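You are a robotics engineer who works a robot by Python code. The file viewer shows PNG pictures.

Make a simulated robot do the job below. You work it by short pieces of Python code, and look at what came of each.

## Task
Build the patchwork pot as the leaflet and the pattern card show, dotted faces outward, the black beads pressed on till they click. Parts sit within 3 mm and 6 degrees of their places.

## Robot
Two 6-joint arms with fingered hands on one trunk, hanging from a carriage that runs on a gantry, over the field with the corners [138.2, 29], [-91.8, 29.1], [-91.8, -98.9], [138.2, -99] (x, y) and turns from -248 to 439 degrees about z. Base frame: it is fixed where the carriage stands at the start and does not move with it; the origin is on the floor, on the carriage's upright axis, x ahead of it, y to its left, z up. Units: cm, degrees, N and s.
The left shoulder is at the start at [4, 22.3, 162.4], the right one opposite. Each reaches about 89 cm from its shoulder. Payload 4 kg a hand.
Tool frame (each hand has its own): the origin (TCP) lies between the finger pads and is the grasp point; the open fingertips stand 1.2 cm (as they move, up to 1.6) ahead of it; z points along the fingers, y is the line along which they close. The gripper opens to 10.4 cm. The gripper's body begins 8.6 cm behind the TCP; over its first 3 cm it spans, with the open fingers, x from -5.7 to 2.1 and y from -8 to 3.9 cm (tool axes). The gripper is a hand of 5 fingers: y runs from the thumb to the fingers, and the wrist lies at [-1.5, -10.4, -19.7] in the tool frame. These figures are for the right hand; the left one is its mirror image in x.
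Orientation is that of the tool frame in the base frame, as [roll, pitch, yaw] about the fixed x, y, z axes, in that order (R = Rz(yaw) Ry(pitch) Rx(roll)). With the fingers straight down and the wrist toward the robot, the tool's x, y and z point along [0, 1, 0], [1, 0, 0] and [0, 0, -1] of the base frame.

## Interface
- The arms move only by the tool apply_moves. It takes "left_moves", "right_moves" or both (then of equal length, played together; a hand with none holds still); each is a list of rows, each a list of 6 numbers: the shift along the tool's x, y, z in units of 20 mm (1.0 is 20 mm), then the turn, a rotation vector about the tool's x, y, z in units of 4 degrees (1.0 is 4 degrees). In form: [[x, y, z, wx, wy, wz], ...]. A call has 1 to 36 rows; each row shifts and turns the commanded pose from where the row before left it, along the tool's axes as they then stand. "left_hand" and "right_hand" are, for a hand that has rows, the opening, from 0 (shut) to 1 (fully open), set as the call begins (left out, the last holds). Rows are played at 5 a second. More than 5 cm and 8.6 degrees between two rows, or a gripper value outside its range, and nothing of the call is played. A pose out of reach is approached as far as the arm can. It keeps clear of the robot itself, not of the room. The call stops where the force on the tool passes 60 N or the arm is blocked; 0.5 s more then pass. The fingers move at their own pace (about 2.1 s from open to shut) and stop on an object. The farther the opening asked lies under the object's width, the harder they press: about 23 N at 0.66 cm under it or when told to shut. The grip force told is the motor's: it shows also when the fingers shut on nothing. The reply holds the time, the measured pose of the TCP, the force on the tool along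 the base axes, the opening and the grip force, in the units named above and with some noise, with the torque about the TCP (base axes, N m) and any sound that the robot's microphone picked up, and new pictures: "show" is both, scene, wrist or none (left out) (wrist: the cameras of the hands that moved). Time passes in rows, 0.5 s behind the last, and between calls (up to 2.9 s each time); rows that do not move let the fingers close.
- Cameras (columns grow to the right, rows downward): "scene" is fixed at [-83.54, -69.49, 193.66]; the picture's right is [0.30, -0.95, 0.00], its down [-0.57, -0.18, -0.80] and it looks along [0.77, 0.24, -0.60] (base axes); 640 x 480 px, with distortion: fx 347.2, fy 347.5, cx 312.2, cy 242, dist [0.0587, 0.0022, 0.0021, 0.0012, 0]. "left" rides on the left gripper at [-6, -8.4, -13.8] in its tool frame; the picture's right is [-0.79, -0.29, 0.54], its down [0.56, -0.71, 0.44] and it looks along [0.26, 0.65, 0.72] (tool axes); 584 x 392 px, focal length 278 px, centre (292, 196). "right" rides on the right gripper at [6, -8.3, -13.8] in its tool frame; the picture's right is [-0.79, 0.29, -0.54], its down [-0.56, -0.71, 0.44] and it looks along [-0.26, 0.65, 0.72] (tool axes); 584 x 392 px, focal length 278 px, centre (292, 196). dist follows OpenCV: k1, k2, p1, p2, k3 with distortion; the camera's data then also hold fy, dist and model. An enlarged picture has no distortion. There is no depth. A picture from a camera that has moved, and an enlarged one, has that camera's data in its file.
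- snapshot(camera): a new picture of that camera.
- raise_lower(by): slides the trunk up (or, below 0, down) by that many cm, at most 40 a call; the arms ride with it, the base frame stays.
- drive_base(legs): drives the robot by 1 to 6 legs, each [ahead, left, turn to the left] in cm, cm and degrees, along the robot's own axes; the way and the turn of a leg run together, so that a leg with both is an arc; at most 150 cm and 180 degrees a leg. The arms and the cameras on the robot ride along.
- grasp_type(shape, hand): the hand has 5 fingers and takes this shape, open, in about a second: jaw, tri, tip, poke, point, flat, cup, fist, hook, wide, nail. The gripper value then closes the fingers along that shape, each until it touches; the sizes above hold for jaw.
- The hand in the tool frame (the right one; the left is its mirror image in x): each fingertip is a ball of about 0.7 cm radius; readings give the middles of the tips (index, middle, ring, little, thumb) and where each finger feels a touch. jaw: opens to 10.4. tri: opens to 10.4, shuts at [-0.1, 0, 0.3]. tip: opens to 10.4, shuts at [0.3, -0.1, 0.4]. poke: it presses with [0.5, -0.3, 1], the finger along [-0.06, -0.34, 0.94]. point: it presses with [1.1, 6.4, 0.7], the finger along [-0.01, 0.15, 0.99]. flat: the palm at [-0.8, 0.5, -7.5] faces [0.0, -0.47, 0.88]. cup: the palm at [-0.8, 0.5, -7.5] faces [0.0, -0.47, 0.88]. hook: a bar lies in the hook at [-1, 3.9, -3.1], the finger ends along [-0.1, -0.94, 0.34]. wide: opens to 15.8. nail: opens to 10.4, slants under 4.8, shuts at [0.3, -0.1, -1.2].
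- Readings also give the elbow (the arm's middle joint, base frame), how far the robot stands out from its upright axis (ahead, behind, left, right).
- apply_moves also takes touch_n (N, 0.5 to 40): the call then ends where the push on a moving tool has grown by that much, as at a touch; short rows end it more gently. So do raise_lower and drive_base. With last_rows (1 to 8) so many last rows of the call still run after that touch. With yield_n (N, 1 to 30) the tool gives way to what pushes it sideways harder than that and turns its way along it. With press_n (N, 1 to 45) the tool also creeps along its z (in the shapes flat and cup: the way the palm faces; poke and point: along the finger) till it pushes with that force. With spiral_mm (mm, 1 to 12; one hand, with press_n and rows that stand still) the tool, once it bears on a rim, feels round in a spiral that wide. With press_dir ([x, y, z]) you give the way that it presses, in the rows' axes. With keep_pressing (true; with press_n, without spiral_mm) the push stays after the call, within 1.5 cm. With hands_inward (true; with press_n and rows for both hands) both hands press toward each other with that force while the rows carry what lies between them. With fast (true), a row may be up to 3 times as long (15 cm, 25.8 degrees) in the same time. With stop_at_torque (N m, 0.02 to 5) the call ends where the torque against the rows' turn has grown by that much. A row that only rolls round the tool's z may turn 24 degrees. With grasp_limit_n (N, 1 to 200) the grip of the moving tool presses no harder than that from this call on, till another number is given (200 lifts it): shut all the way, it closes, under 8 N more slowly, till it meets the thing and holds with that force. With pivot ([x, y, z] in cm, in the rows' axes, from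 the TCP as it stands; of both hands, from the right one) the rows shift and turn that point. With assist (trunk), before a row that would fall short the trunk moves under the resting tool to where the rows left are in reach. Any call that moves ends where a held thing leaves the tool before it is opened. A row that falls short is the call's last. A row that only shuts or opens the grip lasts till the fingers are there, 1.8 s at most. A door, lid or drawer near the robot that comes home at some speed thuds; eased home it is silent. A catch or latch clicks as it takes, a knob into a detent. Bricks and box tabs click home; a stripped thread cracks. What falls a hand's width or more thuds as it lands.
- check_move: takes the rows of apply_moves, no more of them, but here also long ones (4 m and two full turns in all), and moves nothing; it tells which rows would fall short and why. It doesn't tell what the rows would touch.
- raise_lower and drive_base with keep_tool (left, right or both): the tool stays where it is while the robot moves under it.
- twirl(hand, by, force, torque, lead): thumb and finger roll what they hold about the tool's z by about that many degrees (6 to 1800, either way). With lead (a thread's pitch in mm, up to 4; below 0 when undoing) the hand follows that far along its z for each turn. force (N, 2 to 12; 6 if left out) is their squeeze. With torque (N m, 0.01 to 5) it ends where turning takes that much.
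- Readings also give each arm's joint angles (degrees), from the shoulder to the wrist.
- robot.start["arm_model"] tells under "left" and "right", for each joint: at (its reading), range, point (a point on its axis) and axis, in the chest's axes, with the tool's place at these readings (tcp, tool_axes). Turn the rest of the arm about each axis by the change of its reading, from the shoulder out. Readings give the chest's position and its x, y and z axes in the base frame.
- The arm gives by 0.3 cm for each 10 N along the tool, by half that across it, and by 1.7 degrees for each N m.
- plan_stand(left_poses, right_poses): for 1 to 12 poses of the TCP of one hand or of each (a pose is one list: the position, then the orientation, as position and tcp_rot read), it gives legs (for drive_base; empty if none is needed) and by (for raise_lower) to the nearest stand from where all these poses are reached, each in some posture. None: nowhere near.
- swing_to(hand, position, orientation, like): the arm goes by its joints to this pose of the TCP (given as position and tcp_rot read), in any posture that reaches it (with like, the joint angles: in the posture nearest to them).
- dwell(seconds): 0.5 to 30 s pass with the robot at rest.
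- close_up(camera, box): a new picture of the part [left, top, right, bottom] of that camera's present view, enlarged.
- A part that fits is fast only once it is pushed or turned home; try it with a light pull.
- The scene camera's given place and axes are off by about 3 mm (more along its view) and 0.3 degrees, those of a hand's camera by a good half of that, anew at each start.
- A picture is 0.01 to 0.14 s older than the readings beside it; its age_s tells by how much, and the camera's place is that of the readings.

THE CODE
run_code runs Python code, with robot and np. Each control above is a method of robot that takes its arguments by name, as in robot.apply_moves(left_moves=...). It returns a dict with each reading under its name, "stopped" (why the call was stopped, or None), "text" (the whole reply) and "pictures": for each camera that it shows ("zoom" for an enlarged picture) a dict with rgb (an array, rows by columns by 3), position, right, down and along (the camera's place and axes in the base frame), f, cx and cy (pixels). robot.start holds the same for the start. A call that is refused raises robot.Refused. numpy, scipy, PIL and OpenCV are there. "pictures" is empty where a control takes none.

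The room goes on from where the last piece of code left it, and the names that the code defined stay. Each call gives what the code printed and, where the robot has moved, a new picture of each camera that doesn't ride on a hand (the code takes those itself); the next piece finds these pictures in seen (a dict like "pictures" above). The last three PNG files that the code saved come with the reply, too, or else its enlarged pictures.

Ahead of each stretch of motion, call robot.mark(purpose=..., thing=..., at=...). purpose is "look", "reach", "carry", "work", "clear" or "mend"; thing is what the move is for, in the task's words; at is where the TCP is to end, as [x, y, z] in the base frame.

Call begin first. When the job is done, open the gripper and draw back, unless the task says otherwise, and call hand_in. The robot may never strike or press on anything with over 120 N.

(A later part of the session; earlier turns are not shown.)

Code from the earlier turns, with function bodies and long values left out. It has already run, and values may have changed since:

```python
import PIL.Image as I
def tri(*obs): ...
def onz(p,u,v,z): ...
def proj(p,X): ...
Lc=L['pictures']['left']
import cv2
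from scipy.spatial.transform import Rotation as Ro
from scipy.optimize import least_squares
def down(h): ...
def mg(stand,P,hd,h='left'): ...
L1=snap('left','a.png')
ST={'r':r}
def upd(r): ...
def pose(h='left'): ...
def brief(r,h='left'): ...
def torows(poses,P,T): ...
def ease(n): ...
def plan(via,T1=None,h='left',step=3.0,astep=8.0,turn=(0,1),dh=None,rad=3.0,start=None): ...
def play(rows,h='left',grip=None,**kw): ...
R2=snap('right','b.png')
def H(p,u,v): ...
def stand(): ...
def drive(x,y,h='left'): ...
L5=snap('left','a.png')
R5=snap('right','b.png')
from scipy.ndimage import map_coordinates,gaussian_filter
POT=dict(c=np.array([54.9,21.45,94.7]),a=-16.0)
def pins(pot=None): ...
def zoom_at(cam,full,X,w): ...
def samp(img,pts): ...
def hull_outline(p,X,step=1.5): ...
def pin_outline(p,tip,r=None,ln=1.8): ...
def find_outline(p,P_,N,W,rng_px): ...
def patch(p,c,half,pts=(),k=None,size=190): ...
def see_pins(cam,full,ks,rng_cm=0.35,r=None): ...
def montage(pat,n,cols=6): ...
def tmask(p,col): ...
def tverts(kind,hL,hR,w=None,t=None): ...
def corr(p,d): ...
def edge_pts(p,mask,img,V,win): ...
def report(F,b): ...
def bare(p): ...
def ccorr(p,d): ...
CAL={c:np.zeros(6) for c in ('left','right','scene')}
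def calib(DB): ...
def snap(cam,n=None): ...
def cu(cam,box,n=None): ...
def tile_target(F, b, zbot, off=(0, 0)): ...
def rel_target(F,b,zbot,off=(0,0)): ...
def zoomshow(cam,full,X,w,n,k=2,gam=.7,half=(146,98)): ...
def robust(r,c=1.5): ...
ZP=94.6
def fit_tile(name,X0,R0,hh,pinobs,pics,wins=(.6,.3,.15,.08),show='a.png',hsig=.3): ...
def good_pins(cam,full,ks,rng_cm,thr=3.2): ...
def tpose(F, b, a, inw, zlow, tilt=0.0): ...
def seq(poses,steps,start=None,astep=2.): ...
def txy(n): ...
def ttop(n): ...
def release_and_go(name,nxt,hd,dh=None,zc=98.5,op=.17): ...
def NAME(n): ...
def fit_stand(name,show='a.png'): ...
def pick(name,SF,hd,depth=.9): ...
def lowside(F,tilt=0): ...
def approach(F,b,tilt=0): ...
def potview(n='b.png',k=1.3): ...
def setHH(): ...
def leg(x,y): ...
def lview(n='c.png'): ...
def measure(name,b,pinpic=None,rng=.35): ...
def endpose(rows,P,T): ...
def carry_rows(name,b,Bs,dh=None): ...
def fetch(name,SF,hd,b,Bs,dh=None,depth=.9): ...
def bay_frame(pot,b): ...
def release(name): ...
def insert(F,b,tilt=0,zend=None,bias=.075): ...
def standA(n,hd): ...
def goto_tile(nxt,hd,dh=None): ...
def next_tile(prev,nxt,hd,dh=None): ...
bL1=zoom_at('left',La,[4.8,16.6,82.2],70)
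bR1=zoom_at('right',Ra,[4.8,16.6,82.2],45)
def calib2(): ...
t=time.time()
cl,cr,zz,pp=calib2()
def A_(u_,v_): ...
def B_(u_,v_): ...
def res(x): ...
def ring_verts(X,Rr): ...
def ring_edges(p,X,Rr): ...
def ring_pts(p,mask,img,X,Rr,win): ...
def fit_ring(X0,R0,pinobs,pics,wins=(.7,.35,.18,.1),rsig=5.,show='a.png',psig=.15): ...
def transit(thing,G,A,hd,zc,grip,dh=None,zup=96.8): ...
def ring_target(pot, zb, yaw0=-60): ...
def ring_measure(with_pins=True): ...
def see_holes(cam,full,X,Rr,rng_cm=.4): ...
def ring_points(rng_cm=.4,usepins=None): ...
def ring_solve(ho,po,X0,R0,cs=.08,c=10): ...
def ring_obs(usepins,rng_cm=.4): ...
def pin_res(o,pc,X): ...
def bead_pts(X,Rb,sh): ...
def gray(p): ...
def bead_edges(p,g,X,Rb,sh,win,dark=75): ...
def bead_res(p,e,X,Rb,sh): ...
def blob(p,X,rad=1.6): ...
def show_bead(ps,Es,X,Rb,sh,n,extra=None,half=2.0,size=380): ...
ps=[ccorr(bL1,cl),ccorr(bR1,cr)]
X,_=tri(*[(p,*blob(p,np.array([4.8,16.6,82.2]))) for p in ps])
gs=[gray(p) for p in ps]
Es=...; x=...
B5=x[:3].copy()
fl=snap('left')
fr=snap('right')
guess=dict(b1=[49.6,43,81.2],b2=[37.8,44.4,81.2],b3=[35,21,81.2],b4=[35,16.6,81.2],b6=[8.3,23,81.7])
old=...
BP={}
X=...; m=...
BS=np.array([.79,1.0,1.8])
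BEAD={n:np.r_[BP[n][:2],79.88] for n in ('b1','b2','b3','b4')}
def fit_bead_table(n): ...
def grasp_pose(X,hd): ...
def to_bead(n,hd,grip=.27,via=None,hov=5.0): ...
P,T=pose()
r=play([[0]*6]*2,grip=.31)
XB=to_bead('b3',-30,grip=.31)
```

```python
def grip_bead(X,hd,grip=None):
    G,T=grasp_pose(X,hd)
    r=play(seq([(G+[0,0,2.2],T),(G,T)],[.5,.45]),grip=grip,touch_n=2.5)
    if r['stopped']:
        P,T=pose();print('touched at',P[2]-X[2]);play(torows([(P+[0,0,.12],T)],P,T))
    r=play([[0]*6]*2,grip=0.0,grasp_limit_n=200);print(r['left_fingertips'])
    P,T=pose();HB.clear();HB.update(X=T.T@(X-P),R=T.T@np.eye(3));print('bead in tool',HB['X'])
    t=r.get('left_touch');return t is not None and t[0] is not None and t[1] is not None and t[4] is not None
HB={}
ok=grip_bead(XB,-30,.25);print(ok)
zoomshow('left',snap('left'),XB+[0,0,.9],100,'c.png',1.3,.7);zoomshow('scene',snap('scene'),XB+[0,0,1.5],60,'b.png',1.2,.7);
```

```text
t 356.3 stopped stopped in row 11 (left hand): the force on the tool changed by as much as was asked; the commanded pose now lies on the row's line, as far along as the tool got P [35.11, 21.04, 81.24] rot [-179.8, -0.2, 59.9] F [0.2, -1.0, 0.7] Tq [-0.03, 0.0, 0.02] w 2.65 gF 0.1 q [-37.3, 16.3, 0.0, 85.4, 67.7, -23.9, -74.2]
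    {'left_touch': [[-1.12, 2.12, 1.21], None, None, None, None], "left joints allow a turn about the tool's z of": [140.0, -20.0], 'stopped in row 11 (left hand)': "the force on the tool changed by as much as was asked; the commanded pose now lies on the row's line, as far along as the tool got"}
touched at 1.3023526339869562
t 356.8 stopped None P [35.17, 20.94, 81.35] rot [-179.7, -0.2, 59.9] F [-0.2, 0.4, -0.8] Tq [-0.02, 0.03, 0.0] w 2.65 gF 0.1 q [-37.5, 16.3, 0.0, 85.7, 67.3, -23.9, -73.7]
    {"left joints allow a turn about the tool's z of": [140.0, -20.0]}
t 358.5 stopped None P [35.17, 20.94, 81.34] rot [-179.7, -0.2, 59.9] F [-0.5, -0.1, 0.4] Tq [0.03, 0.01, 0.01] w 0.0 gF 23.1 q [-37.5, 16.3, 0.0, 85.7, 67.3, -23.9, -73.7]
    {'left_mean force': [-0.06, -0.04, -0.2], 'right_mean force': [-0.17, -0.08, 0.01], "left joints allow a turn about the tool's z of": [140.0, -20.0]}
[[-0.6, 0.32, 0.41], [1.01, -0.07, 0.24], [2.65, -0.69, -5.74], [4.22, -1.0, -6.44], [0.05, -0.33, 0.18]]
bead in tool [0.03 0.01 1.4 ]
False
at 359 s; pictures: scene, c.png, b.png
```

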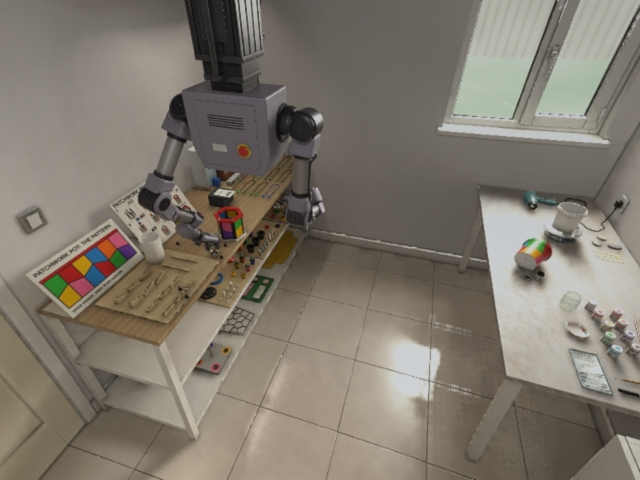

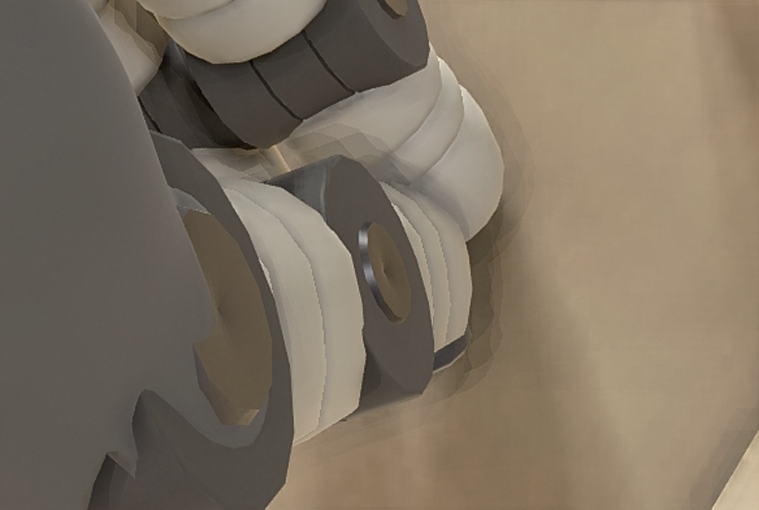

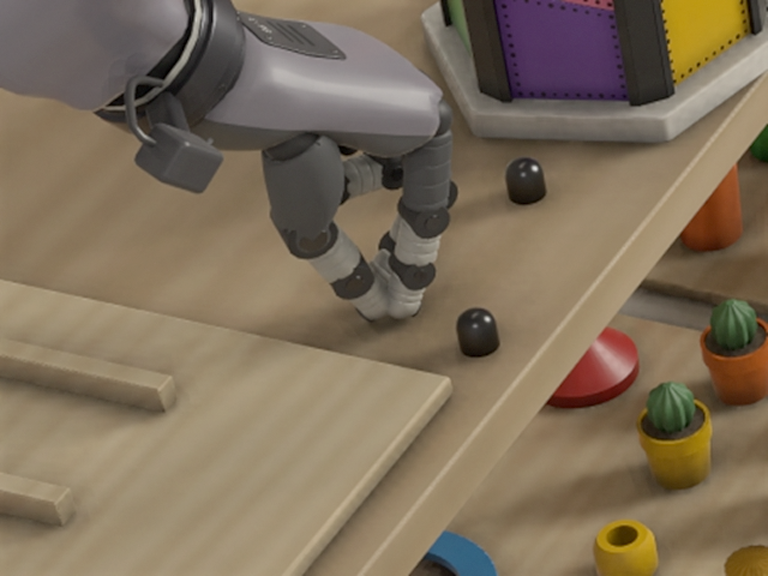

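```python
fr=snap('right');fs=snap('scene');fl=snap('left')
pr_=zoom_at('right',fr,[44,20.5,80.8],130);ps_=zoom_at('scene',fs,[44,20.5,80.8],60)
bR=blob(pr_,np.array([44,20.5,80.8]));bS=blob(ps_,np.array([44,20.5,80.8]));print(bR,bS)
if bR is not None: print(onz(pr_,*bR,80.85))
if bS is not None: print(onz(ps_,*bS,80.85))
I.fromarray(np.hstack([pr_['rgb'],fl['rgb']])).save('a.png')
```

```text
[309.5 219.8] [412.04 216.6 ]
[44.39 19.36 80.85]
[47.77 17.64 80.85]
at 359 s; pictures: a.png
```

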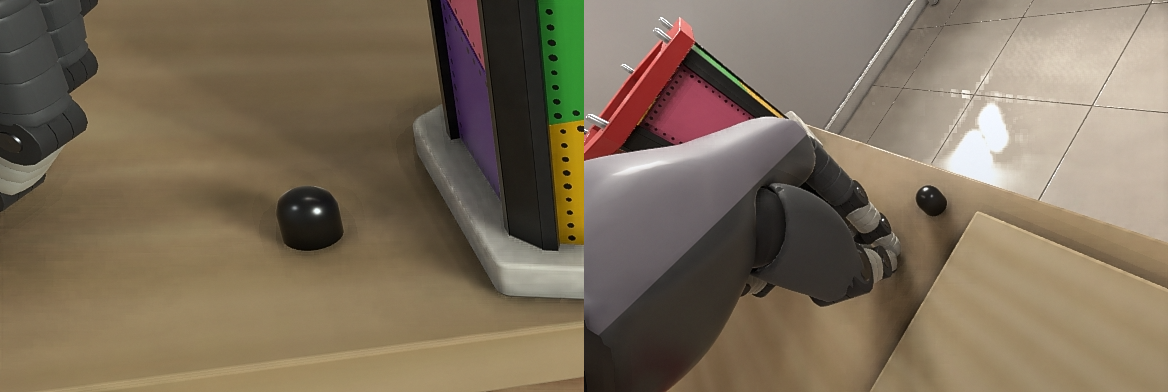

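```python
BEAD['b3']=np.array([44.39,19.36,80.0])
for n in ('b1','b2','b4'): BEAD[n][2]=80.0
def grasp_pose(X,hd,h=1.22,xo=-.3,T=None):
    T=down(hd) if T is None else T;return X+[0,0,h-.35]-T@[xo,-.1,.35],T
G,T1=grasp_pose(BEAD['b4'],-45);robot.mark(purpose='reach',thing='black bead',at=[float(v) for v in G])
P,T=pose();r=play(plan([P+[0,0,5],G+[0,0,6.5]],T1,step=2.0,turn=(.3,1)))
r=upd(robot.grasp_type(shape='tip',hand='left'));brief(r);print(r['left_fingertips'])
r=play(seq([(G+[0,0,4.2],T1)],[.35]),grip=.26);print(r['left_fingertips'])
XB=fit_bead_table('b4');snap('left','b.png');
```

```text
t 360.3 stopped None P [35.01, 16.74, 87.79] rot [-179.9, -0.3, 45.3] F [-0.8, 0.0, 0.2] Tq [0.0, 0.01, 0.0] w 0.0 gF 22.7 q [-44.6, 15.2, 0.0, 103.7, 53.7, -36.1, -69.5]
    {"left joints allow a turn about the tool's z of": [120.0, -40.0]}
t 361.2 stopped None P [35.03, 16.79, 87.77] rot [180.0, -0.2, 45.4] F [-0.3, 0.6, 0.8] Tq [-0.02, 0.02, -0.01] w 9.67 gF 0.0 q [-44.5, 15.3, 0.0, 103.6, 53.9, -36.0, -69.5]
[[-1.11, 5.44, 0.47], [1.0, -0.48, -4.68], [2.64, -0.76, -5.6], [4.23, -0.99, -6.29], [0.08, -5.49, 0.34]]
t 363.3 stopped None P [34.96, 16.49, 85.29] rot [179.9, 0.1, 45.1] F [0.4, 0.2, -1.6] Tq [0.01, 0.03, -0.02] w 2.45 gF 0.0 q [-41.4, 14.2, 0.0, 97.7, 57.6, -35.7, -75.0]
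    {"left joints allow a turn about the tool's z of": [120.0, -40.0]}
[[-0.59, 0.85, 0.07], [0.99, -0.44, -4.91], [2.63, -0.75, -5.7], [4.23, -0.99, -6.29], [-0.12, -1.21, 0.03]]
b4 [34.71 16.46 80.06  0.    0.    0.  ] [86]
at 363 s; pictures: scene, a.png, b.png
```

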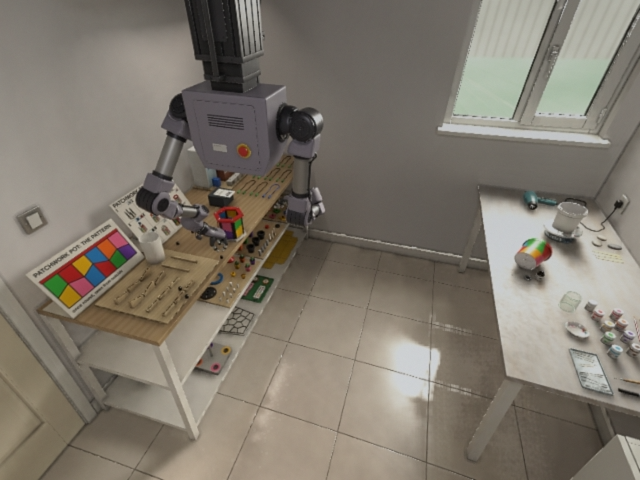

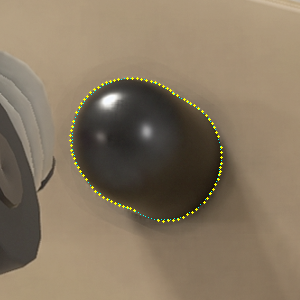

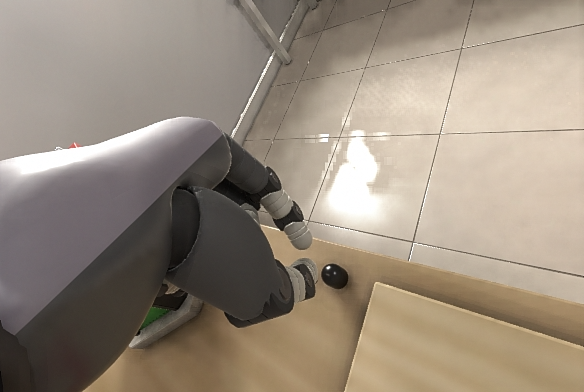

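```python
r=upd(robot.dwell(seconds=0.5));brief(r);print(r['left_fingertips'])
zoomshow('left',snap('left'),pose()[0]-[0,0,1],150,'b.png',1.3,.7);zoomshow('right',snap('right'),pose()[0]-[0,0,1],120,'c.png',1.3,.7);
```

```text
t 363.8 stopped None P [34.96, 16.48, 85.3] rot [179.9, 0.1, 45.1] F [-1.1, -0.5, 0.1] Tq [-0.02, -0.01, 0.02] w 2.9 gF 0.1 q [-41.4, 14.2, 0.0, 97.7, 57.6, -35.7, -74.9]
    {'left_mean force': [0.08, 0.11, 0.4], 'right_mean force': [0.21, -0.08, -0.25]}
[[-0.69, 1.99, 0.41], [1.01, -0.47, -4.66], [2.61, -0.7, -5.6], [4.3, -1.0, -6.2], [0.0, -2.23, 0.29]]
at 364 s; pictures: scene, b.png, c.png
```

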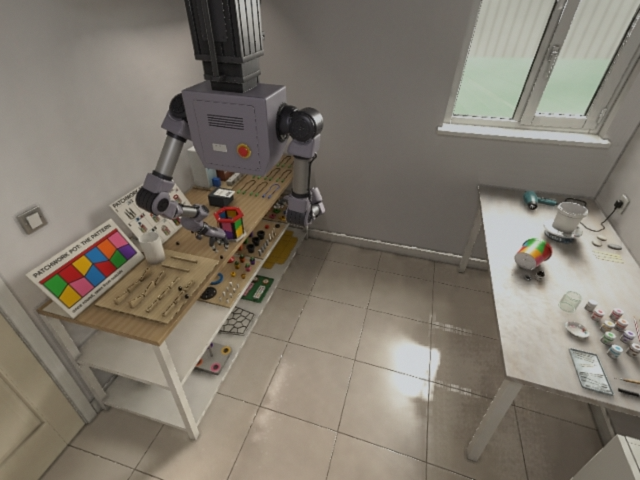

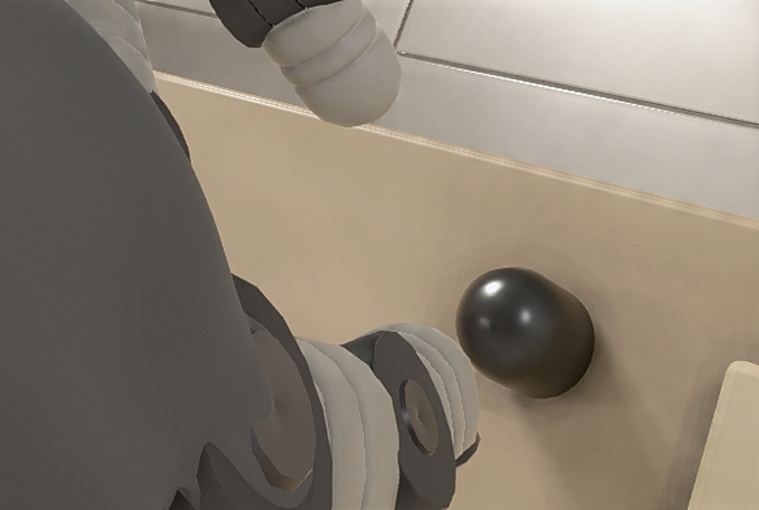

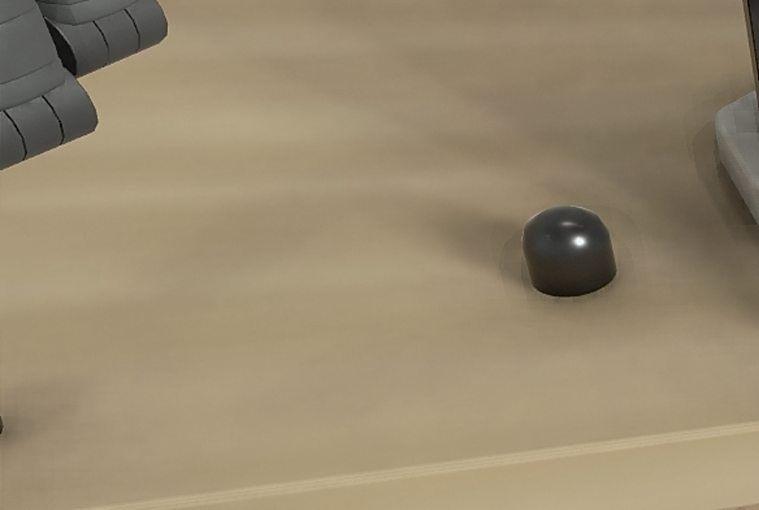

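```python
def grasp_pose(X,hd,h=1.3,xo=-.32,T=None):
    T=down(hd) if T is None else T;return X+[0,0,h-.35]-T@[xo,-.1,.35],T
def grip_bead(X,hd,T=None,f=5):
    G,T=grasp_pose(X,hd,T=T)
    r=play(seq([(G+[0,0,2.2],T),(G+[0,0,.3],T),(G,T)],[.5,.45,.15]),touch_n=2.5)
    if r['stopped']: print('touched at',pose()[0][2]-X[2])
    r=play([[0]*6]*2,grip=0.0,grasp_limit_n=f);print(r['left_fingertips'])
    P,T=pose();HB.clear();HB.update(X=T.T@(X-P),R=T.T@np.eye(3));print('bead in tool',HB['X'])
    t=r.get('left_touch');return t is not None and t[0] is not None and t[4] is not None
XB[2]=80.03;ok=grip_bead(XB,-45);print(ok)
zoomshow('left',snap('left'),XB+[0,0,.9],100,'c.png',1.3,.7);zoomshow('scene',snap('scene'),XB+[0,0,1.5],60,'b.png',1.2,.7);
```

```text
t 366.4 stopped None P [34.94, 16.77, 81.35] rot [179.8, 0.1, 44.6] F [-0.1, -0.1, -0.4] Tq [-0.01, 0.01, -0.02] w 2.93 gF 0.0 q [-35.7, 13.4, 0.0, 86.7, 64.5, -34.6, -84.8]
    {"left joints allow a turn about the tool's z of": [120.0, -30.0]}
t 368.1 stopped None P [34.93, 16.77, 81.37] rot [179.9, 0.1, 44.6] F [-0.7, 0.7, 1.9] Tq [0.02, 0.04, 0.02] w 1.17 gF 4.5 q [-35.7, 13.4, 0.0, 86.8, 64.5, -34.6, -84.7]
    {'left_mean force': [0.12, -0.22, 0.16], 'left_touch': [[-0.45, 0.48, 0.43], None, None, None, [-0.11, -1.06, 0.26]], 'right_mean force': [-0.15, -0.06, 0.2], "left joints allow a turn about the tool's z of": [120.0, -30.0]}
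[[-0.59, 0.97, 0.37], [1.0, -0.41, -5.33], [2.59, -0.73, -6.11], [4.17, -1.07, -6.62], [0.05, -1.52, 0.33]]
bead in tool [-0.37  0.06  1.34]
True
at 368 s; pictures: scene, c.png, b.png
```

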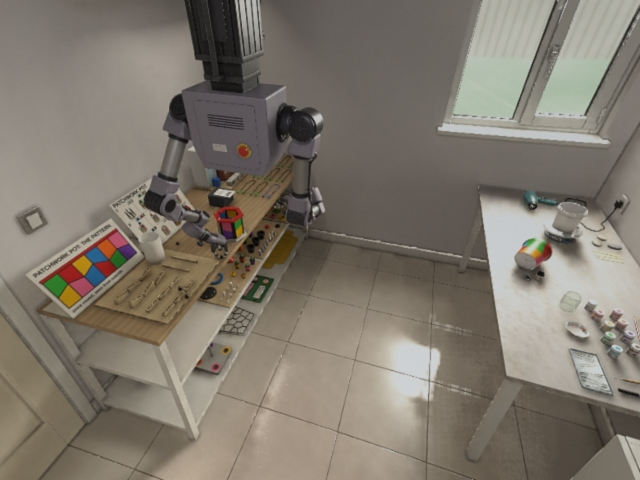

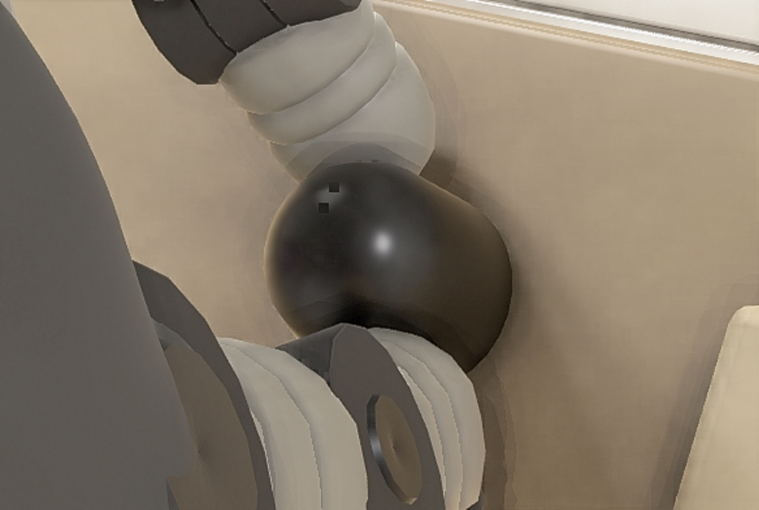

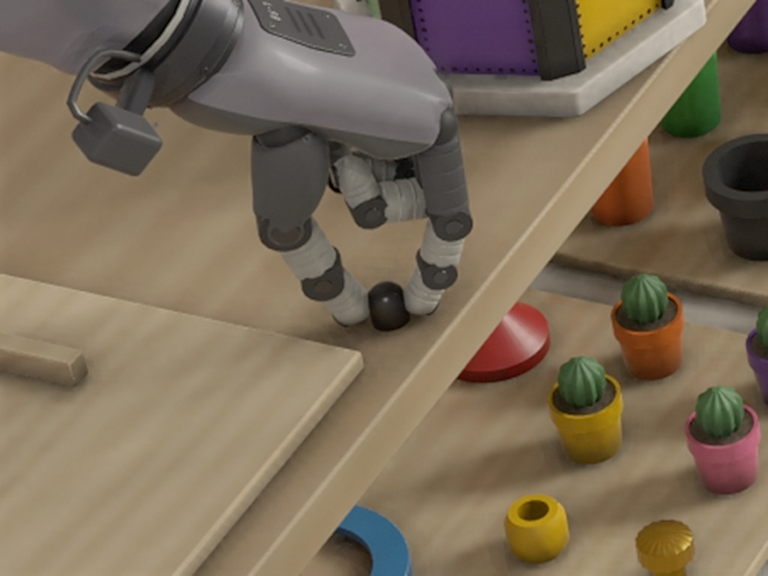

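```python
t=r['left_touch'];m=(np.array(t[0])+np.array(t[4]))/2;HB['X'][:2]=m[:2]
DONE=[]
def bead_target(pot,k,zb,T=None,hd=0):
    if T is None:
        T0=down(hd);ax=T0@HB['R'][:,2];w=np.cross(ax,[0,0,1]);T=Ro.from_rotvec(w/np.linalg.norm(w+1e-12)*np.arcsin(np.linalg.norm(w))).as_matrix()@T0
    return pins(pot)[k]+[0,0,zb]-T@HB['X'],T
def see_short_pins(cam,full,ks,rng_cm=.3):
    out=[];pat=[]
    for k in ks:
        tip=pins()[k];c=proj(full,tip)
        if not(8<c[0]<576 and 8<c[1]<384): continue
        p=zoom_at(cam,full,tip-[0,0,.4],96);s=p['f']/((tip-p['position'])@p['along'])
        P_,N,Wt=pin_outline(p,tip,None,1.05);sh,sc,md=find_outline(p,P_,N,Wt,int(rng_cm*s));q=proj(p,tip)+sh
        ok=sc>3.2 and np.abs(sh/s).max()<rng_cm*.97
        if ok: out.append(dict(cam=cam,k=k,p=bare(p),uv=q,score=sc,sh=sh/s))
        a=patch(p,proj(p,tip-[0,0,.4])+sh,1.0*s,(P_+sh)[::2],size=150);cv2.putText(a,'%s%d %.1f%s'%(cam[0],k,sc,'' if ok else ' X'),(2,14),0,.5,(0,255,255),1);pat.append(a)
    return out,pat
def bead_measure(k,lks=None,rks=None):
    P,T=pose();X0=P+T@HB['X'];R0=T@HB['R'];cams=['left','right'];free=[i for i in range(6) if i not in DONE];po=[];pat=[];pics={}
    for cam,ks in zip(cams,(lks or free,rks or free)):
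        full=snap(cam);pics[cam]=zoom_at(cam,full,X0+[0,0,0],96);o,pt=see_short_pins(cam,full,ks);po+=o;pat+=pt
    gs={c:gray(pics[c]) for c in cams};br={c:bare(pics[c]) for c in cams}
    def un(x):
        Rb=Ro.from_rotvec(np.radians([x[7],x[8],0])).as_matrix()@R0
        return dict(c=POT['c']+x[:3],a=POT['a']+x[3]),X0+x[4:7]+(R0-Rb)@[0,0,.9],Rb,{c:x[9+6*i:15+6*i] for i,c in enumerate(cams)}
    def res(x,E,cp,ce):
        pot,X,Rb,dc=un(x);pp=pins(pot);r=[robust(pin_res(o,corr(o['p'],dc[o['cam']]),pp[o['k']]),cp)*(1.5 if o['k']==k else 1) for o in po]
        r+=[robust(bead_res(corr(br[c],dc[c]),E[c],X,Rb,BS),ce)*(.4 if c=='left' else .6) for c in cams if len(E[c])]
        pri=[x[:2]/.12,[(pot['c'][2]-ZP)/.03],[x[3]/.5],x[4:7]/.25,x[7:9]/4]
        for c in cams: pri+=[dc[c][:3]/.09,dc[c][3:]/.11]
        return np.concatenate(r+pri)
    x=np.zeros(21);x=least_squares(res,x,args=({c:[] for c in cams},6,1),max_nfev=20).x
    for w,cp,ce in ((.3,4,5),(.15,2,2),(.07,2,1.5)):
        pot,X,Rb,dc=un(x);E={}
        for c in cams:
            pc=corr(br[c],dc[c]);E[c]=bead_edges(pc,gs[c],X,Rb,BS,max(3,w*pc['f']/((X-pc['position'])@pc['along'])),85)
        x=least_squares(res,x,args=(E,cp,ce),max_nfev=30).x
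    pot,X,Rb,dc=un(x);pb=show_bead([dict(corr(br[c],dc[c]),rgb=pics[c]['rgb']) for c in cams],[E[c] for c in cams],X,Rb,BS,None,np.array([pins(pot)[k],X]),half=2.6,size=450)
    pat=(pat+[np.zeros((150,150,3),'uint8')]*12)[:12];I.fromarray(np.vstack([np.hstack(pb),np.hstack(pat[:6]),np.hstack(pat[6:])])).save('a.png')
    HB.update(X=T.T@(X-P),R=T.T@Rb);POT.update(pot)
    print('bead bottom - pin tip',(X-pins(pot)[k]).round(2),'axis',np.degrees(Rb[:2,2]).round(1),'in tool',HB['X'],'pot',pot,[len(E[c]) for c in cams])
    print('pin res',[(o['cam'][0]+str(o['k']),pin_res(o,corr(o['p'],dc[o['cam']]),pins(pot)[o['k']]).round(1).tolist()) for o in po],{c:dc[c].round(2).tolist() for c in cams})
    return pot
def carry_bead(k,hd=0,via=None,Bs=None,T1=None):
    P,T=pose();P1,T1=bead_target(POT,k,2.4,hd=hd,T=T1);robot.mark(purpose='carry',thing='black bead',at=[float(P1[0]),float(P1[1]),95.0])
    if Bs is not None: P1=P1-np.r_[Bs-stand()[:2],0]
    rows=plan([P+[0,0,4]],T,step=1.3)[:-1];st=endpose(rows,P,T)
    rows+=plan((via or [np.r_[P[:2],98.5]])+[P1],T1,start=st,step=2.8,rad=3.5,turn=(.25,1))
    c=robot.check_move(left_moves=rows[:36]);print(len(rows),c['text'][:400].split('left fingertips')[0])
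    if 'every row is in reach' not in c['text']: return False
    r=play(rows)
    if Bs is not None and not r['stopped']: r=drive(*Bs)
    return not r['stopped']
K=1
if carry_bead(K): pot=bead_measure(K)
```

```text
Traceback (most recent call last):
  File "code109", line 1, in <module>
    t=r['left_touch'];m=(np.array(t[0])+np.array(t[4]))/2;HB['X'][:2]=m[:2]
      ~^^^^^^^^^^^^^^
KeyError: 'left_touch'
at 368 s; pictures: none, as the robot has not moved
```

```python
def touch_centre():
    t=ST['r']['left_touch'];HB['X'][:2]=((np.array(t[0])+np.array(t[4]))/2)[:2]
touch_centre();DONE=[]
def bead_target(pot,k,zb,T=None,hd=0):
    if T is None:
        T0=down(hd);ax=T0@HB['R'][:,2];w=np.cross(ax,[0,0,1]);T=Ro.from_rotvec(w/np.linalg.norm(w+1e-12)*np.arcsin(np.linalg.norm(w))).as_matrix()@T0
    return pins(pot)[k]+[0,0,zb]-T@HB['X'],T
def see_short_pins(cam,full,ks,rng_cm=.3):
    out=[];pat=[]
    for k in ks:
        tip=pins()[k];c=proj(full,tip)
        if not(8<c[0]<576 and 8<c[1]<384): continue
        p=zoom_at(cam,full,tip-[0,0,.4],96);s=p['f']/((tip-p['position'])@p['along'])
        P_,N,Wt=pin_outline(p,tip,None,1.05);sh,sc,md=find_outline(p,P_,N,Wt,int(rng_cm*s));q=proj(p,tip)+sh
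        ok=sc>3.2 and np.abs(sh/s).max()<rng_cm*.97
        if ok: out.append(dict(cam=cam,k=k,p=bare(p),uv=q,score=sc,sh=sh/s))
        a=patch(p,proj(p,tip-[0,0,.4])+sh,1.0*s,(P_+sh)[::2],size=150);cv2.putText(a,'%s%d %.1f%s'%(cam[0],k,sc,'' if ok else ' X'),(2,14),0,.5,(0,255,255),1);pat.append(a)
    return out,pat
def bead_measure(k,lks=None,rks=None):
    P,T=pose();X0=P+T@HB['X'];R0=T@HB['R'];cams=['left','right'];free=[i for i in range(6) if i not in DONE];po=[];pat=[];pics={}
    for cam,ks in zip(cams,(free if lks is None else lks,free if rks is None else rks)):
        full=snap(cam);pics[cam]=zoom_at(cam,full,X0+[0,0,0],96);o,pt=see_short_pins(cam,full,ks);po+=o;pat+=pt
    gs={c:gray(pics[c]) for c in cams};br={c:bare(pics[c]) for c in cams}
    def un(x):
        Rb=Ro.from_rotvec(np.radians([x[7],x[8],0])).as_matrix()@R0
        return dict(c=POT['c']+x[:3],a=POT['a']+x[3]),X0+x[4:7]+(R0-Rb)@[0,0,.9],Rb,{c:x[9+6*i:15+6*i] for i,c in enumerate(cams)}
    def res(x,E,cp,ce):
        pot,X,Rb,dc=un(x);pp=pins(pot);r=[robust(pin_res(o,corr(o['p'],dc[o['cam']]),pp[o['k']]),cp)*(1.5 if o['k']==k else 1) for o in po]
        r+=[robust(bead_res(corr(br[c],dc[c]),E[c],X,Rb,BS),ce)*(.4 if c=='left' else .6) for c in cams if len(E[c])]
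        pri=[x[:2]/.12,[(pot['c'][2]-ZP)/.03],[x[3]/.5],x[4:7]/.25,x[7:9]/4]
        for c in cams: pri+=[dc[c][:3]/.09,dc[c][3:]/.11]
        return np.concatenate(r+pri)
    x=np.zeros(21);x=least_squares(res,x,args=({c:[] for c in cams},6,1),max_nfev=20).x
    for w,cp,ce in ((.3,4,5),(.15,2,2),(.07,2,1.5)):
        pot,X,Rb,dc=un(x);E={}
        for c in cams:
            pc=corr(br[c],dc[c]);E[c]=bead_edges(pc,gs[c],X,Rb,BS,max(3,w*pc['f']/((X-pc['position'])@pc['along'])),85)
        x=least_squares(res,x,args=(E,cp,ce),max_nfev=30).x
    pot,X,Rb,dc=un(x);pb=show_bead([dict(corr(br[c],dc[c]),rgb=pics[c]['rgb']) for c in cams],[E[c] for c in cams],X,Rb,BS,None,np.array([pins(pot)[k],X]),half=2.6,size=450)
    pat=(pat+[np.zeros((150,150,3),'uint8')]*12)[:12];I.fromarray(np.vstack([np.hstack(pb),np.hstack(pat[:6]),np.hstack(pat[6:])])).save('a.png')
    HB.update(X=T.T@(X-P),R=T.T@Rb);POT.update(pot)
    print('bead bottom - pin tip',(X-pins(pot)[k]).round(2),'axis',np.degrees(Rb[:2,2]).round(1),'in tool',HB['X'],'pot',pot,[len(E[c]) for c in cams])
    print('pin res',[(o['cam'][0]+str(o['k']),pin_res(o,corr(o['p'],dc[o['cam']]),pins(pot)[o['k']]).round(1).tolist()) for o in po],{c:dc[c].round(2).tolist() for c in cams})
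    return pot
def carry_bead(k,hd=0,via=None,Bs=None,T1=None):
    P,T=pose();P1,T1=bead_target(POT,k,2.4,hd=hd,T=T1);robot.mark(purpose='carry',thing='black bead',at=[float(P1[0]),float(P1[1]),95.0])
    if Bs is not None: P1=P1-np.r_[Bs-stand()[:2],0]
    rows=plan([P+[0,0,4]],T,step=1.3)[:-1];st=endpose(rows,P,T)
    rows+=plan((via or [np.r_[P[:2],98.5]])+[P1],T1,start=st,step=2.8,rad=3.5,turn=(.25,1))
    c=robot.check_move(left_moves=rows[:36]);print(len(rows),c['text'][:400].split('left fingertips')[0])
    if 'every row is in reach' not in c['text']: return False
    r=play(rows)
    if Bs is not None and not r['stopped']: r=drive(*Bs)
    return not r['stopped']
K=1
if carry_bead(K): pot=bead_measure(K)
```

```text
20 every row is in reach

t 372.6 stopped None P [60.25, 26.5, 98.34] rot [-180.0, 0.2, 90.0] F [0.4, 0.7, -1.1] Tq [-0.03, 0.0, 0.01] w 1.18 gF 5.5 q [-19.2, 18.7, 0.0, 104.3, 14.1, -47.6, 6.3]
    {'left_touch': [[-0.51, 0.67, 0.41], None, None, None, [-0.1, -0.97, 0.29]], "left joints allow a turn about the tool's z of": [130.0, -150.0]}
bead bottom - pin tip [ 0.3  -0.25  2.59] axis [-0.2  1.8] in tool [-0.41 -0.15  1.16] pot {'c': array([54.98, 21.54, 94.59]), 'a': np.float64(-15.098528258194584)} [63, 74]
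pin res [('l0', [-0.2, -0.4]), ('l1', [0.1, 0.2]), ('l5', [0.1, 0.1]), ('r0', [1.2, -0.4]), ('r1', [-0.3, 0.4]), ('r2', [-0.1, -0.0]), ('r3', [0.2, -1.0]), ('r4', [0.1, -0.6]), ('r5', [-0.5, 0.3])] {'left': [-0.01, 0.03, 0.02, -0.02, -0.02, 0.02], 'right': [-0.02, -0.03, 0.04, 0.02, 0.06, 0.0]}
at 373 s; pictures: scene, a.png
```

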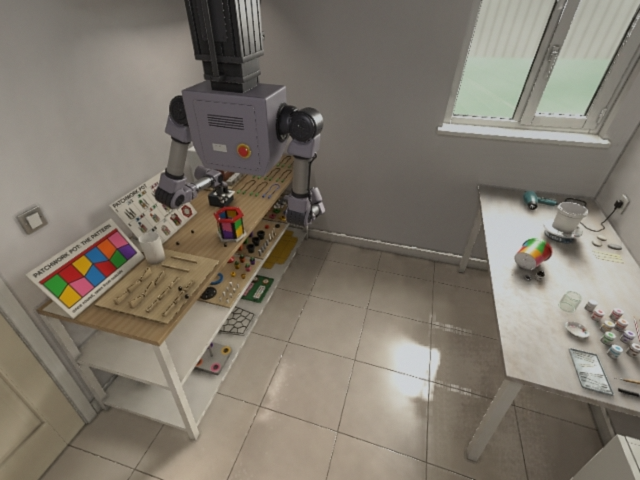

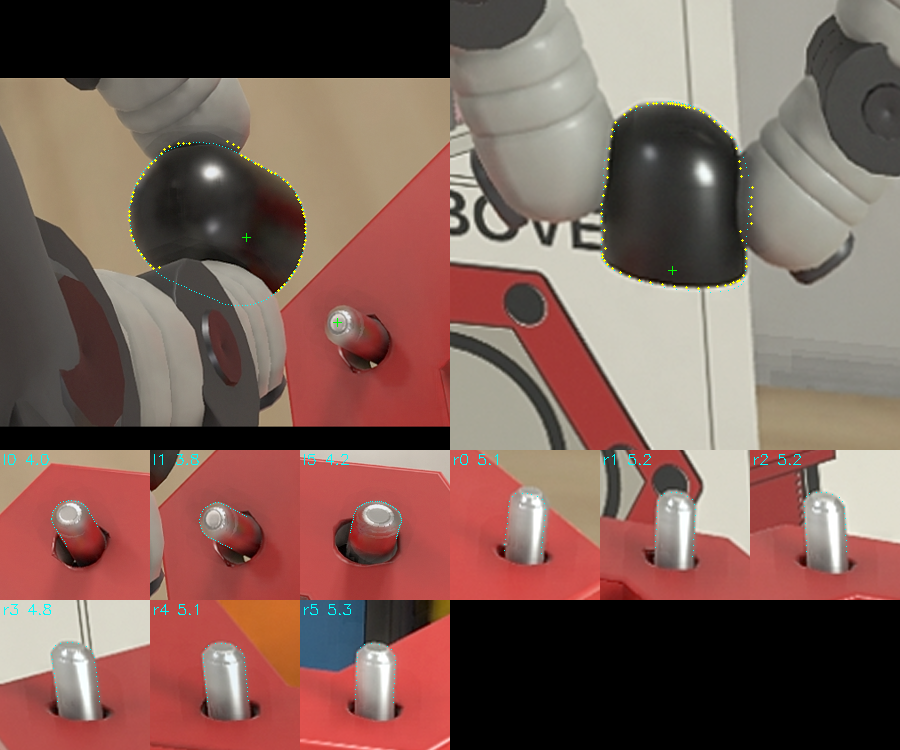

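```python
def bead_approach(K,hd=0,T1=None):
    P1,T1=bead_target(POT,K,1.0,hd=hd,T=T1);P2,_=bead_target(POT,K,.25,T=T1)
    return play(seq([(P1,T1),(P2,T1)],[.5,.4]),touch_n=2.5)
r=bead_approach(K);pot=bead_measure(K,lks=[0,5],rks=[0,2,3,4,5,1])
```

```text
t 374.3 stopped None P [59.76, 26.77, 95.93] rot [-179.7, -1.8, 90.0] F [-0.3, 0.0, -0.2] Tq [-0.02, 0.01, 0.0] w 1.18 gF 5.0 q [-18.6, 16.6, 0.0, 99.7, 11.4, -44.2, 4.6]
    {'left_touch': [[-0.47, 0.56, 0.35], None, None, None, [-0.11, -1.0, 0.3]], "left joints allow a turn about the tool's z of": [150.0, -170.0]}
bead bottom - pin tip [-0.14  0.09  0.2 ] axis [ 0.  -0.4] in tool [-0.36 -0.1   1.13] pot {'c': array([54.98, 21.54, 94.59]), 'a': np.float64(-15.007060799498902)} [55, 71]
pin res [('l0', [-0.1, 0.1]), ('l5', [0.0, -0.1]), ('r0', [0.1, 0.1]), ('r2', [-2.1, 0.2]), ('r3', [-0.0, -0.6]), ('r4', [0.4, -0.3]), ('r5', [-0.5, 0.7]), ('r1', [0.6, -0.5])] {'left': [0.03, 0.08, 0.07, 0.03, -0.02, 0.02], 'right': [-0.04, -0.09, 0.04, 0.02, 0.03, 0.01]}
at 374 s; pictures: scene, a.png
```

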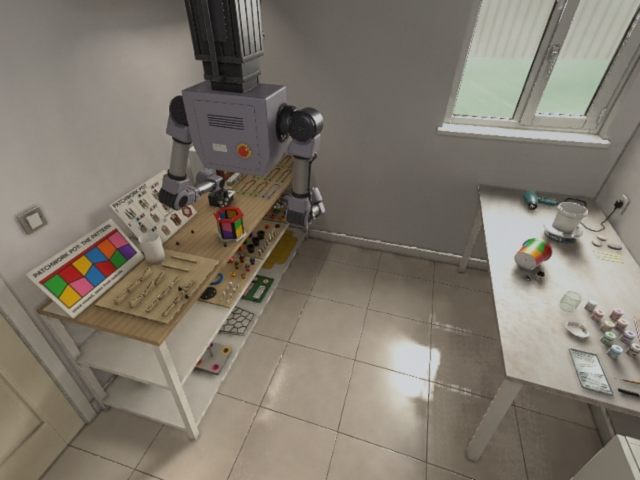

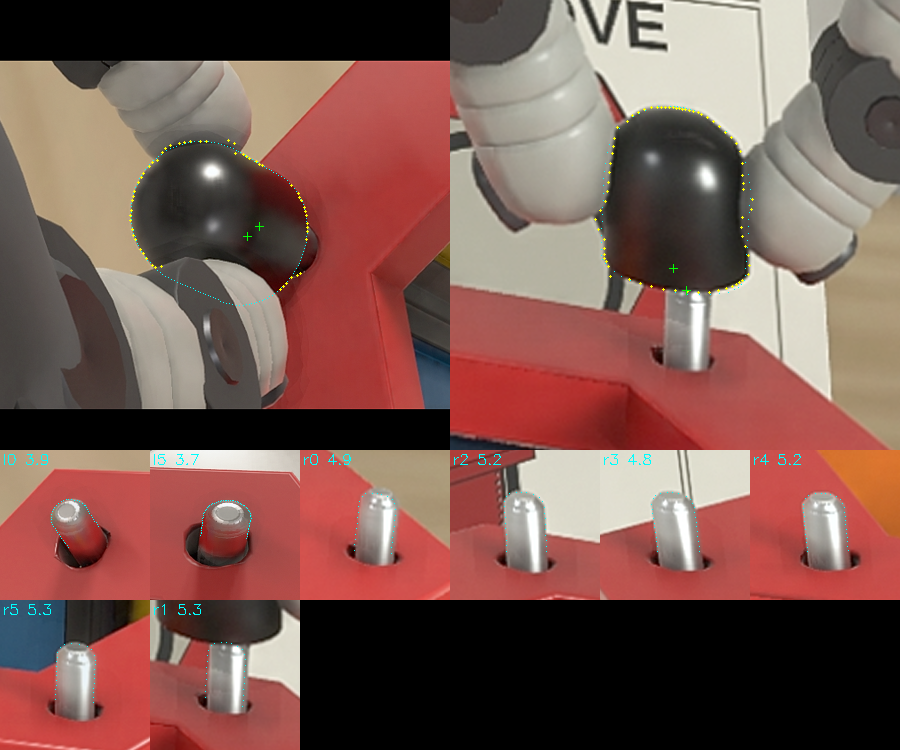

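```python
def bead_on(K,zb=-.85,tn=2.5):
    P,T=pose();P1,_=bead_target(POT,K,.15,T=T);P2,_=bead_target(POT,K,zb,T=T)
    r=play(seq([(P1,T),(P2,T)],[.1,.15]),touch_n=tn);print('bead bottom rel. tip approx',(pose()[0]+pose()[1]@HB['X']-pins()[K]).round(2));print([l for l in r['text'].split('\n') if 'sound' in l or 'click' in l or 'hear' in l]);return r
def bview(K,n='b.png'):
    a=zoom_at('right',snap('right'),pins()[K],50);b=zoom_at('left',snap('left'),pins()[K],96)
    I.fromarray((255*(np.hstack([a['rgb'],b['rgb']])/255.)**.75).astype('uint8')).save(n)
r=bead_on(K);bview(K)
```

```text
t 376.0 stopped stopped in row 6 (left hand): the force on the tool changed by as much as was asked; the commanded pose now lies on the row's line, as far along as the tool got P [60.02, 26.62, 95.85] rot [-179.7, -1.8, 90.0] F [0.2, 0.3, 0.9] Tq [-0.01, -0.01, -0.02] w 1.22 gF 5.1 q [-18.1, 16.1, 0.0, 99.1, 11.1, -44.0, 4.2]
    {'left_touch': [[-0.45, 0.58, 0.26], None, None, None, [-0.12, -0.94, 0.31]], "left joints allow a turn about the tool's z of": [160.0, -170.0], 'stopped in row 6 (left hand)': "the force on the tool changed by as much as was asked; the commanded pose now lies on the row's line, as far along as the tool got"}
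bead bottom rel. tip approx [ 0.12 -0.06  0.12]
[]
at 376 s; pictures: scene, b.png
```

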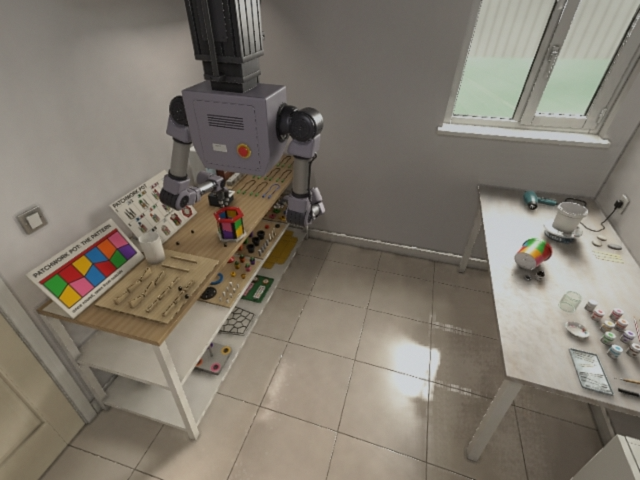

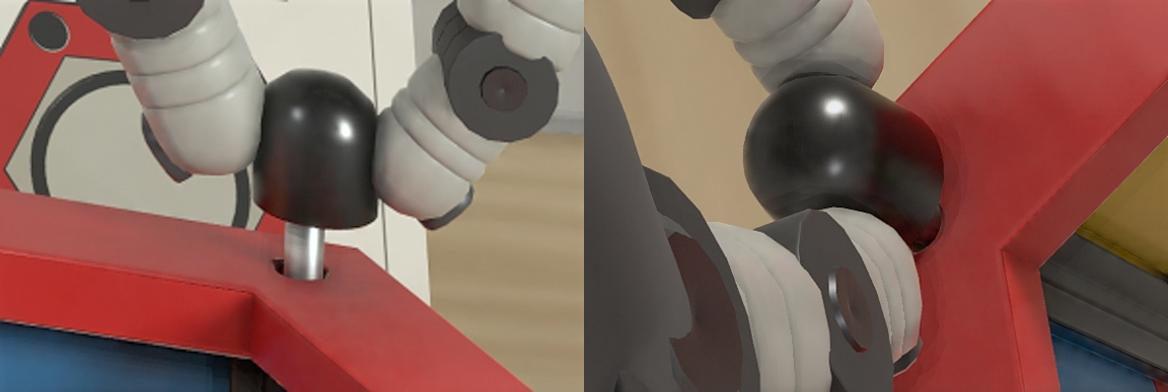

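```python
r=upd(robot.dwell(seconds=0.5));brief(r)
pot=bead_measure(K,lks=[0,5],rks=[0,2,3,4,5])
```

```text
t 376.5 stopped None P [60.02, 26.62, 95.85] rot [-179.7, -1.8, 90.0] F [0.2, 0.1, 1.5] Tq [0.01, -0.03, -0.02] w 1.22 gF 5.4 q [-18.1, 16.1, 0.0, 99.1, 11.1, -44.0, 4.2]
    {'left_mean force': [0.21, 0.04, 0.99], 'left_touch': [[-0.48, 0.56, 0.29], None, None, None, [-0.08, -0.91, 0.31]], 'right_mean force': [0.35, -0.6, 0.1]}
bead bottom - pin tip [ 0.04 -0.11  0.05] axis [4.4 0.8] in tool [-0.38 -0.13  1.19] pot {'c': array([55.03, 21.59, 94.6 ]), 'a': np.float64(-15.054719303796615)} [60, 69]
pin res [('l0', [0.1, -0.1]), ('l5', [-0.0, 0.1]), ('r0', [0.6, 0.2]), ('r2', [-0.7, 0.4]), ('r3', [0.2, -0.6]), ('r4', [0.4, -0.4]), ('r5', [-0.7, 0.6])] {'left': [-0.02, 0.02, -0.03, -0.0, 0.0, 0.01], 'right': [-0.01, -0.05, 0.04, 0.04, 0.02, 0.0]}
at 377 s; pictures: scene, a.png
```

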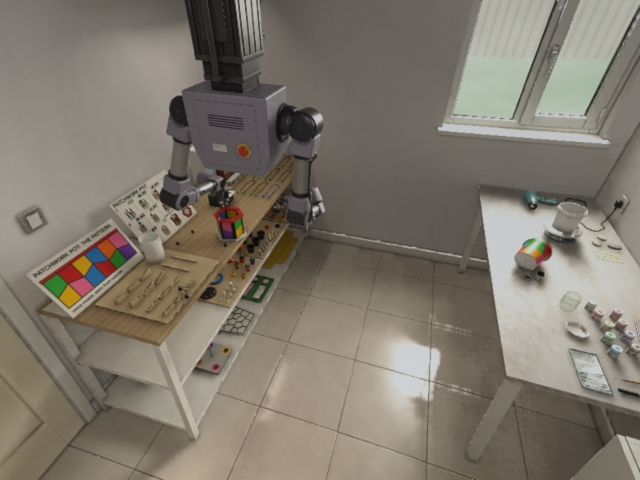

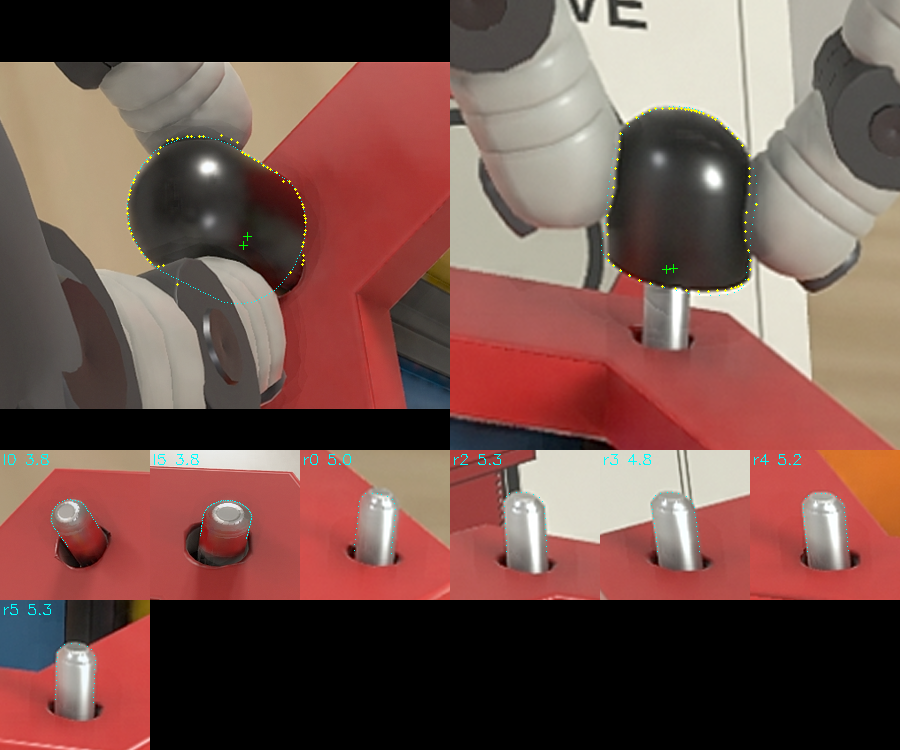

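```python
P,T=pose();d=np.array([-.09,.11,0])
r=play(seq([(P+d*.5+[0,0,.06],T),(P+d+[0,0,.06],T),(P+d-[0,0,.9],T)],[.1,.1,.12]),touch_n=2.5)
print((pose()[0]+pose()[1]@HB['X']-pins()[K]).round(2));bview(K)
```

```text
t 379.5 stopped stopped in row 11 (left hand): the force on the tool changed by as much as was asked; the commanded pose now lies on the row's line, as far along as the tool got P [59.91, 26.7, 94.94] rot [-179.7, -1.8, 90.0] F [-0.5, -0.4, 1.1] Tq [-0.04, 0.01, 0.02] w 1.16 gF 4.6 q [-17.8, 15.9, 0.0, 97.2, 11.4, -42.6, 3.6]
    {'left_touch': [[-0.57, 0.62, 0.3], None, None, None, [-0.12, -0.91, 0.33]], "left joints allow a turn about the tool's z of": [160.0, -170.0], 'heard': 'snap', 'stopped in row 11 (left hand)': "the force on the tool changed by as much as was asked; the commanded pose now lies on the row's line, as far along as the tool got"}
[-0.07 -0.03 -0.86]
at 380 s; pictures: scene, b.png
```

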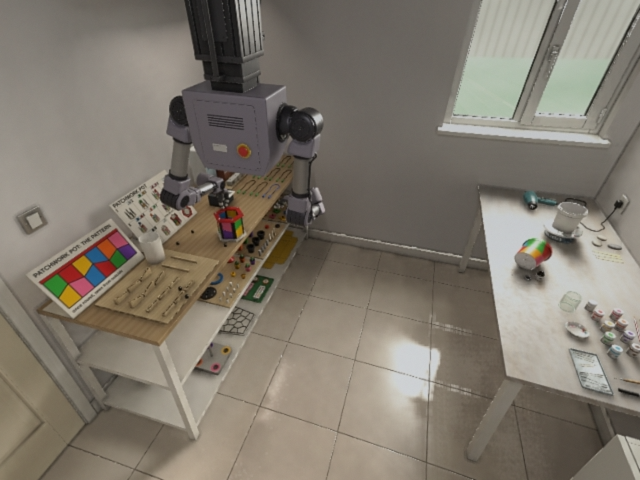

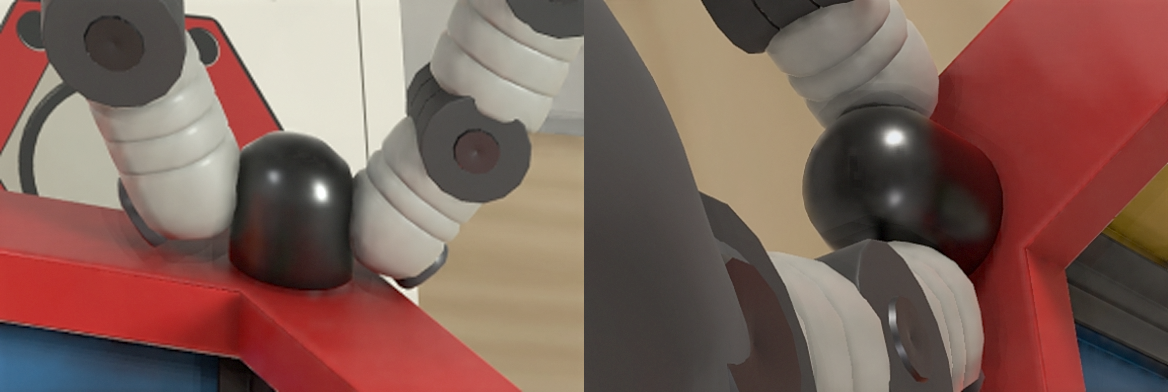

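```python
def pull_test(up=.22):
    P,T=pose();robot.mark(purpose='work',thing='black bead',at=[float(P[0]),float(P[1]),float(P[2]+.1)])
    r=play(seq([(P+[0,0,up],T)],[.055])+[[0]*6]*3,touch_n=4);print('mean force',r.get('left_mean force'),'heard',r.get('heard'),'rise',(pose()[0]-P).round(2));return r
r=pull_test();bview(K)
```

```text
t 381.1 stopped None P [59.91, 26.72, 95.01] rot [-179.7, -1.8, 90.0] F [0.1, -0.8, -2.3] Tq [-0.01, 0.02, -0.01] w 1.09 gF 4.9 q [-17.9, 16.0, 0.0, 97.5, 11.4, -42.7, 3.7]
    {'left_mean force': [0.59, -0.6, -1.67], 'left_touch': [[-0.52, 0.74, 0.4], None, None, None, [-0.07, -0.88, 0.3]], 'right_mean force': [-0.07, -0.1, 0.14], "left joints allow a turn about the tool's z of": [160.0, -170.0]}
mean force [0.59, -0.6, -1.67] heard None rise [0.   0.02 0.07]
at 381 s; pictures: scene, b.png
```

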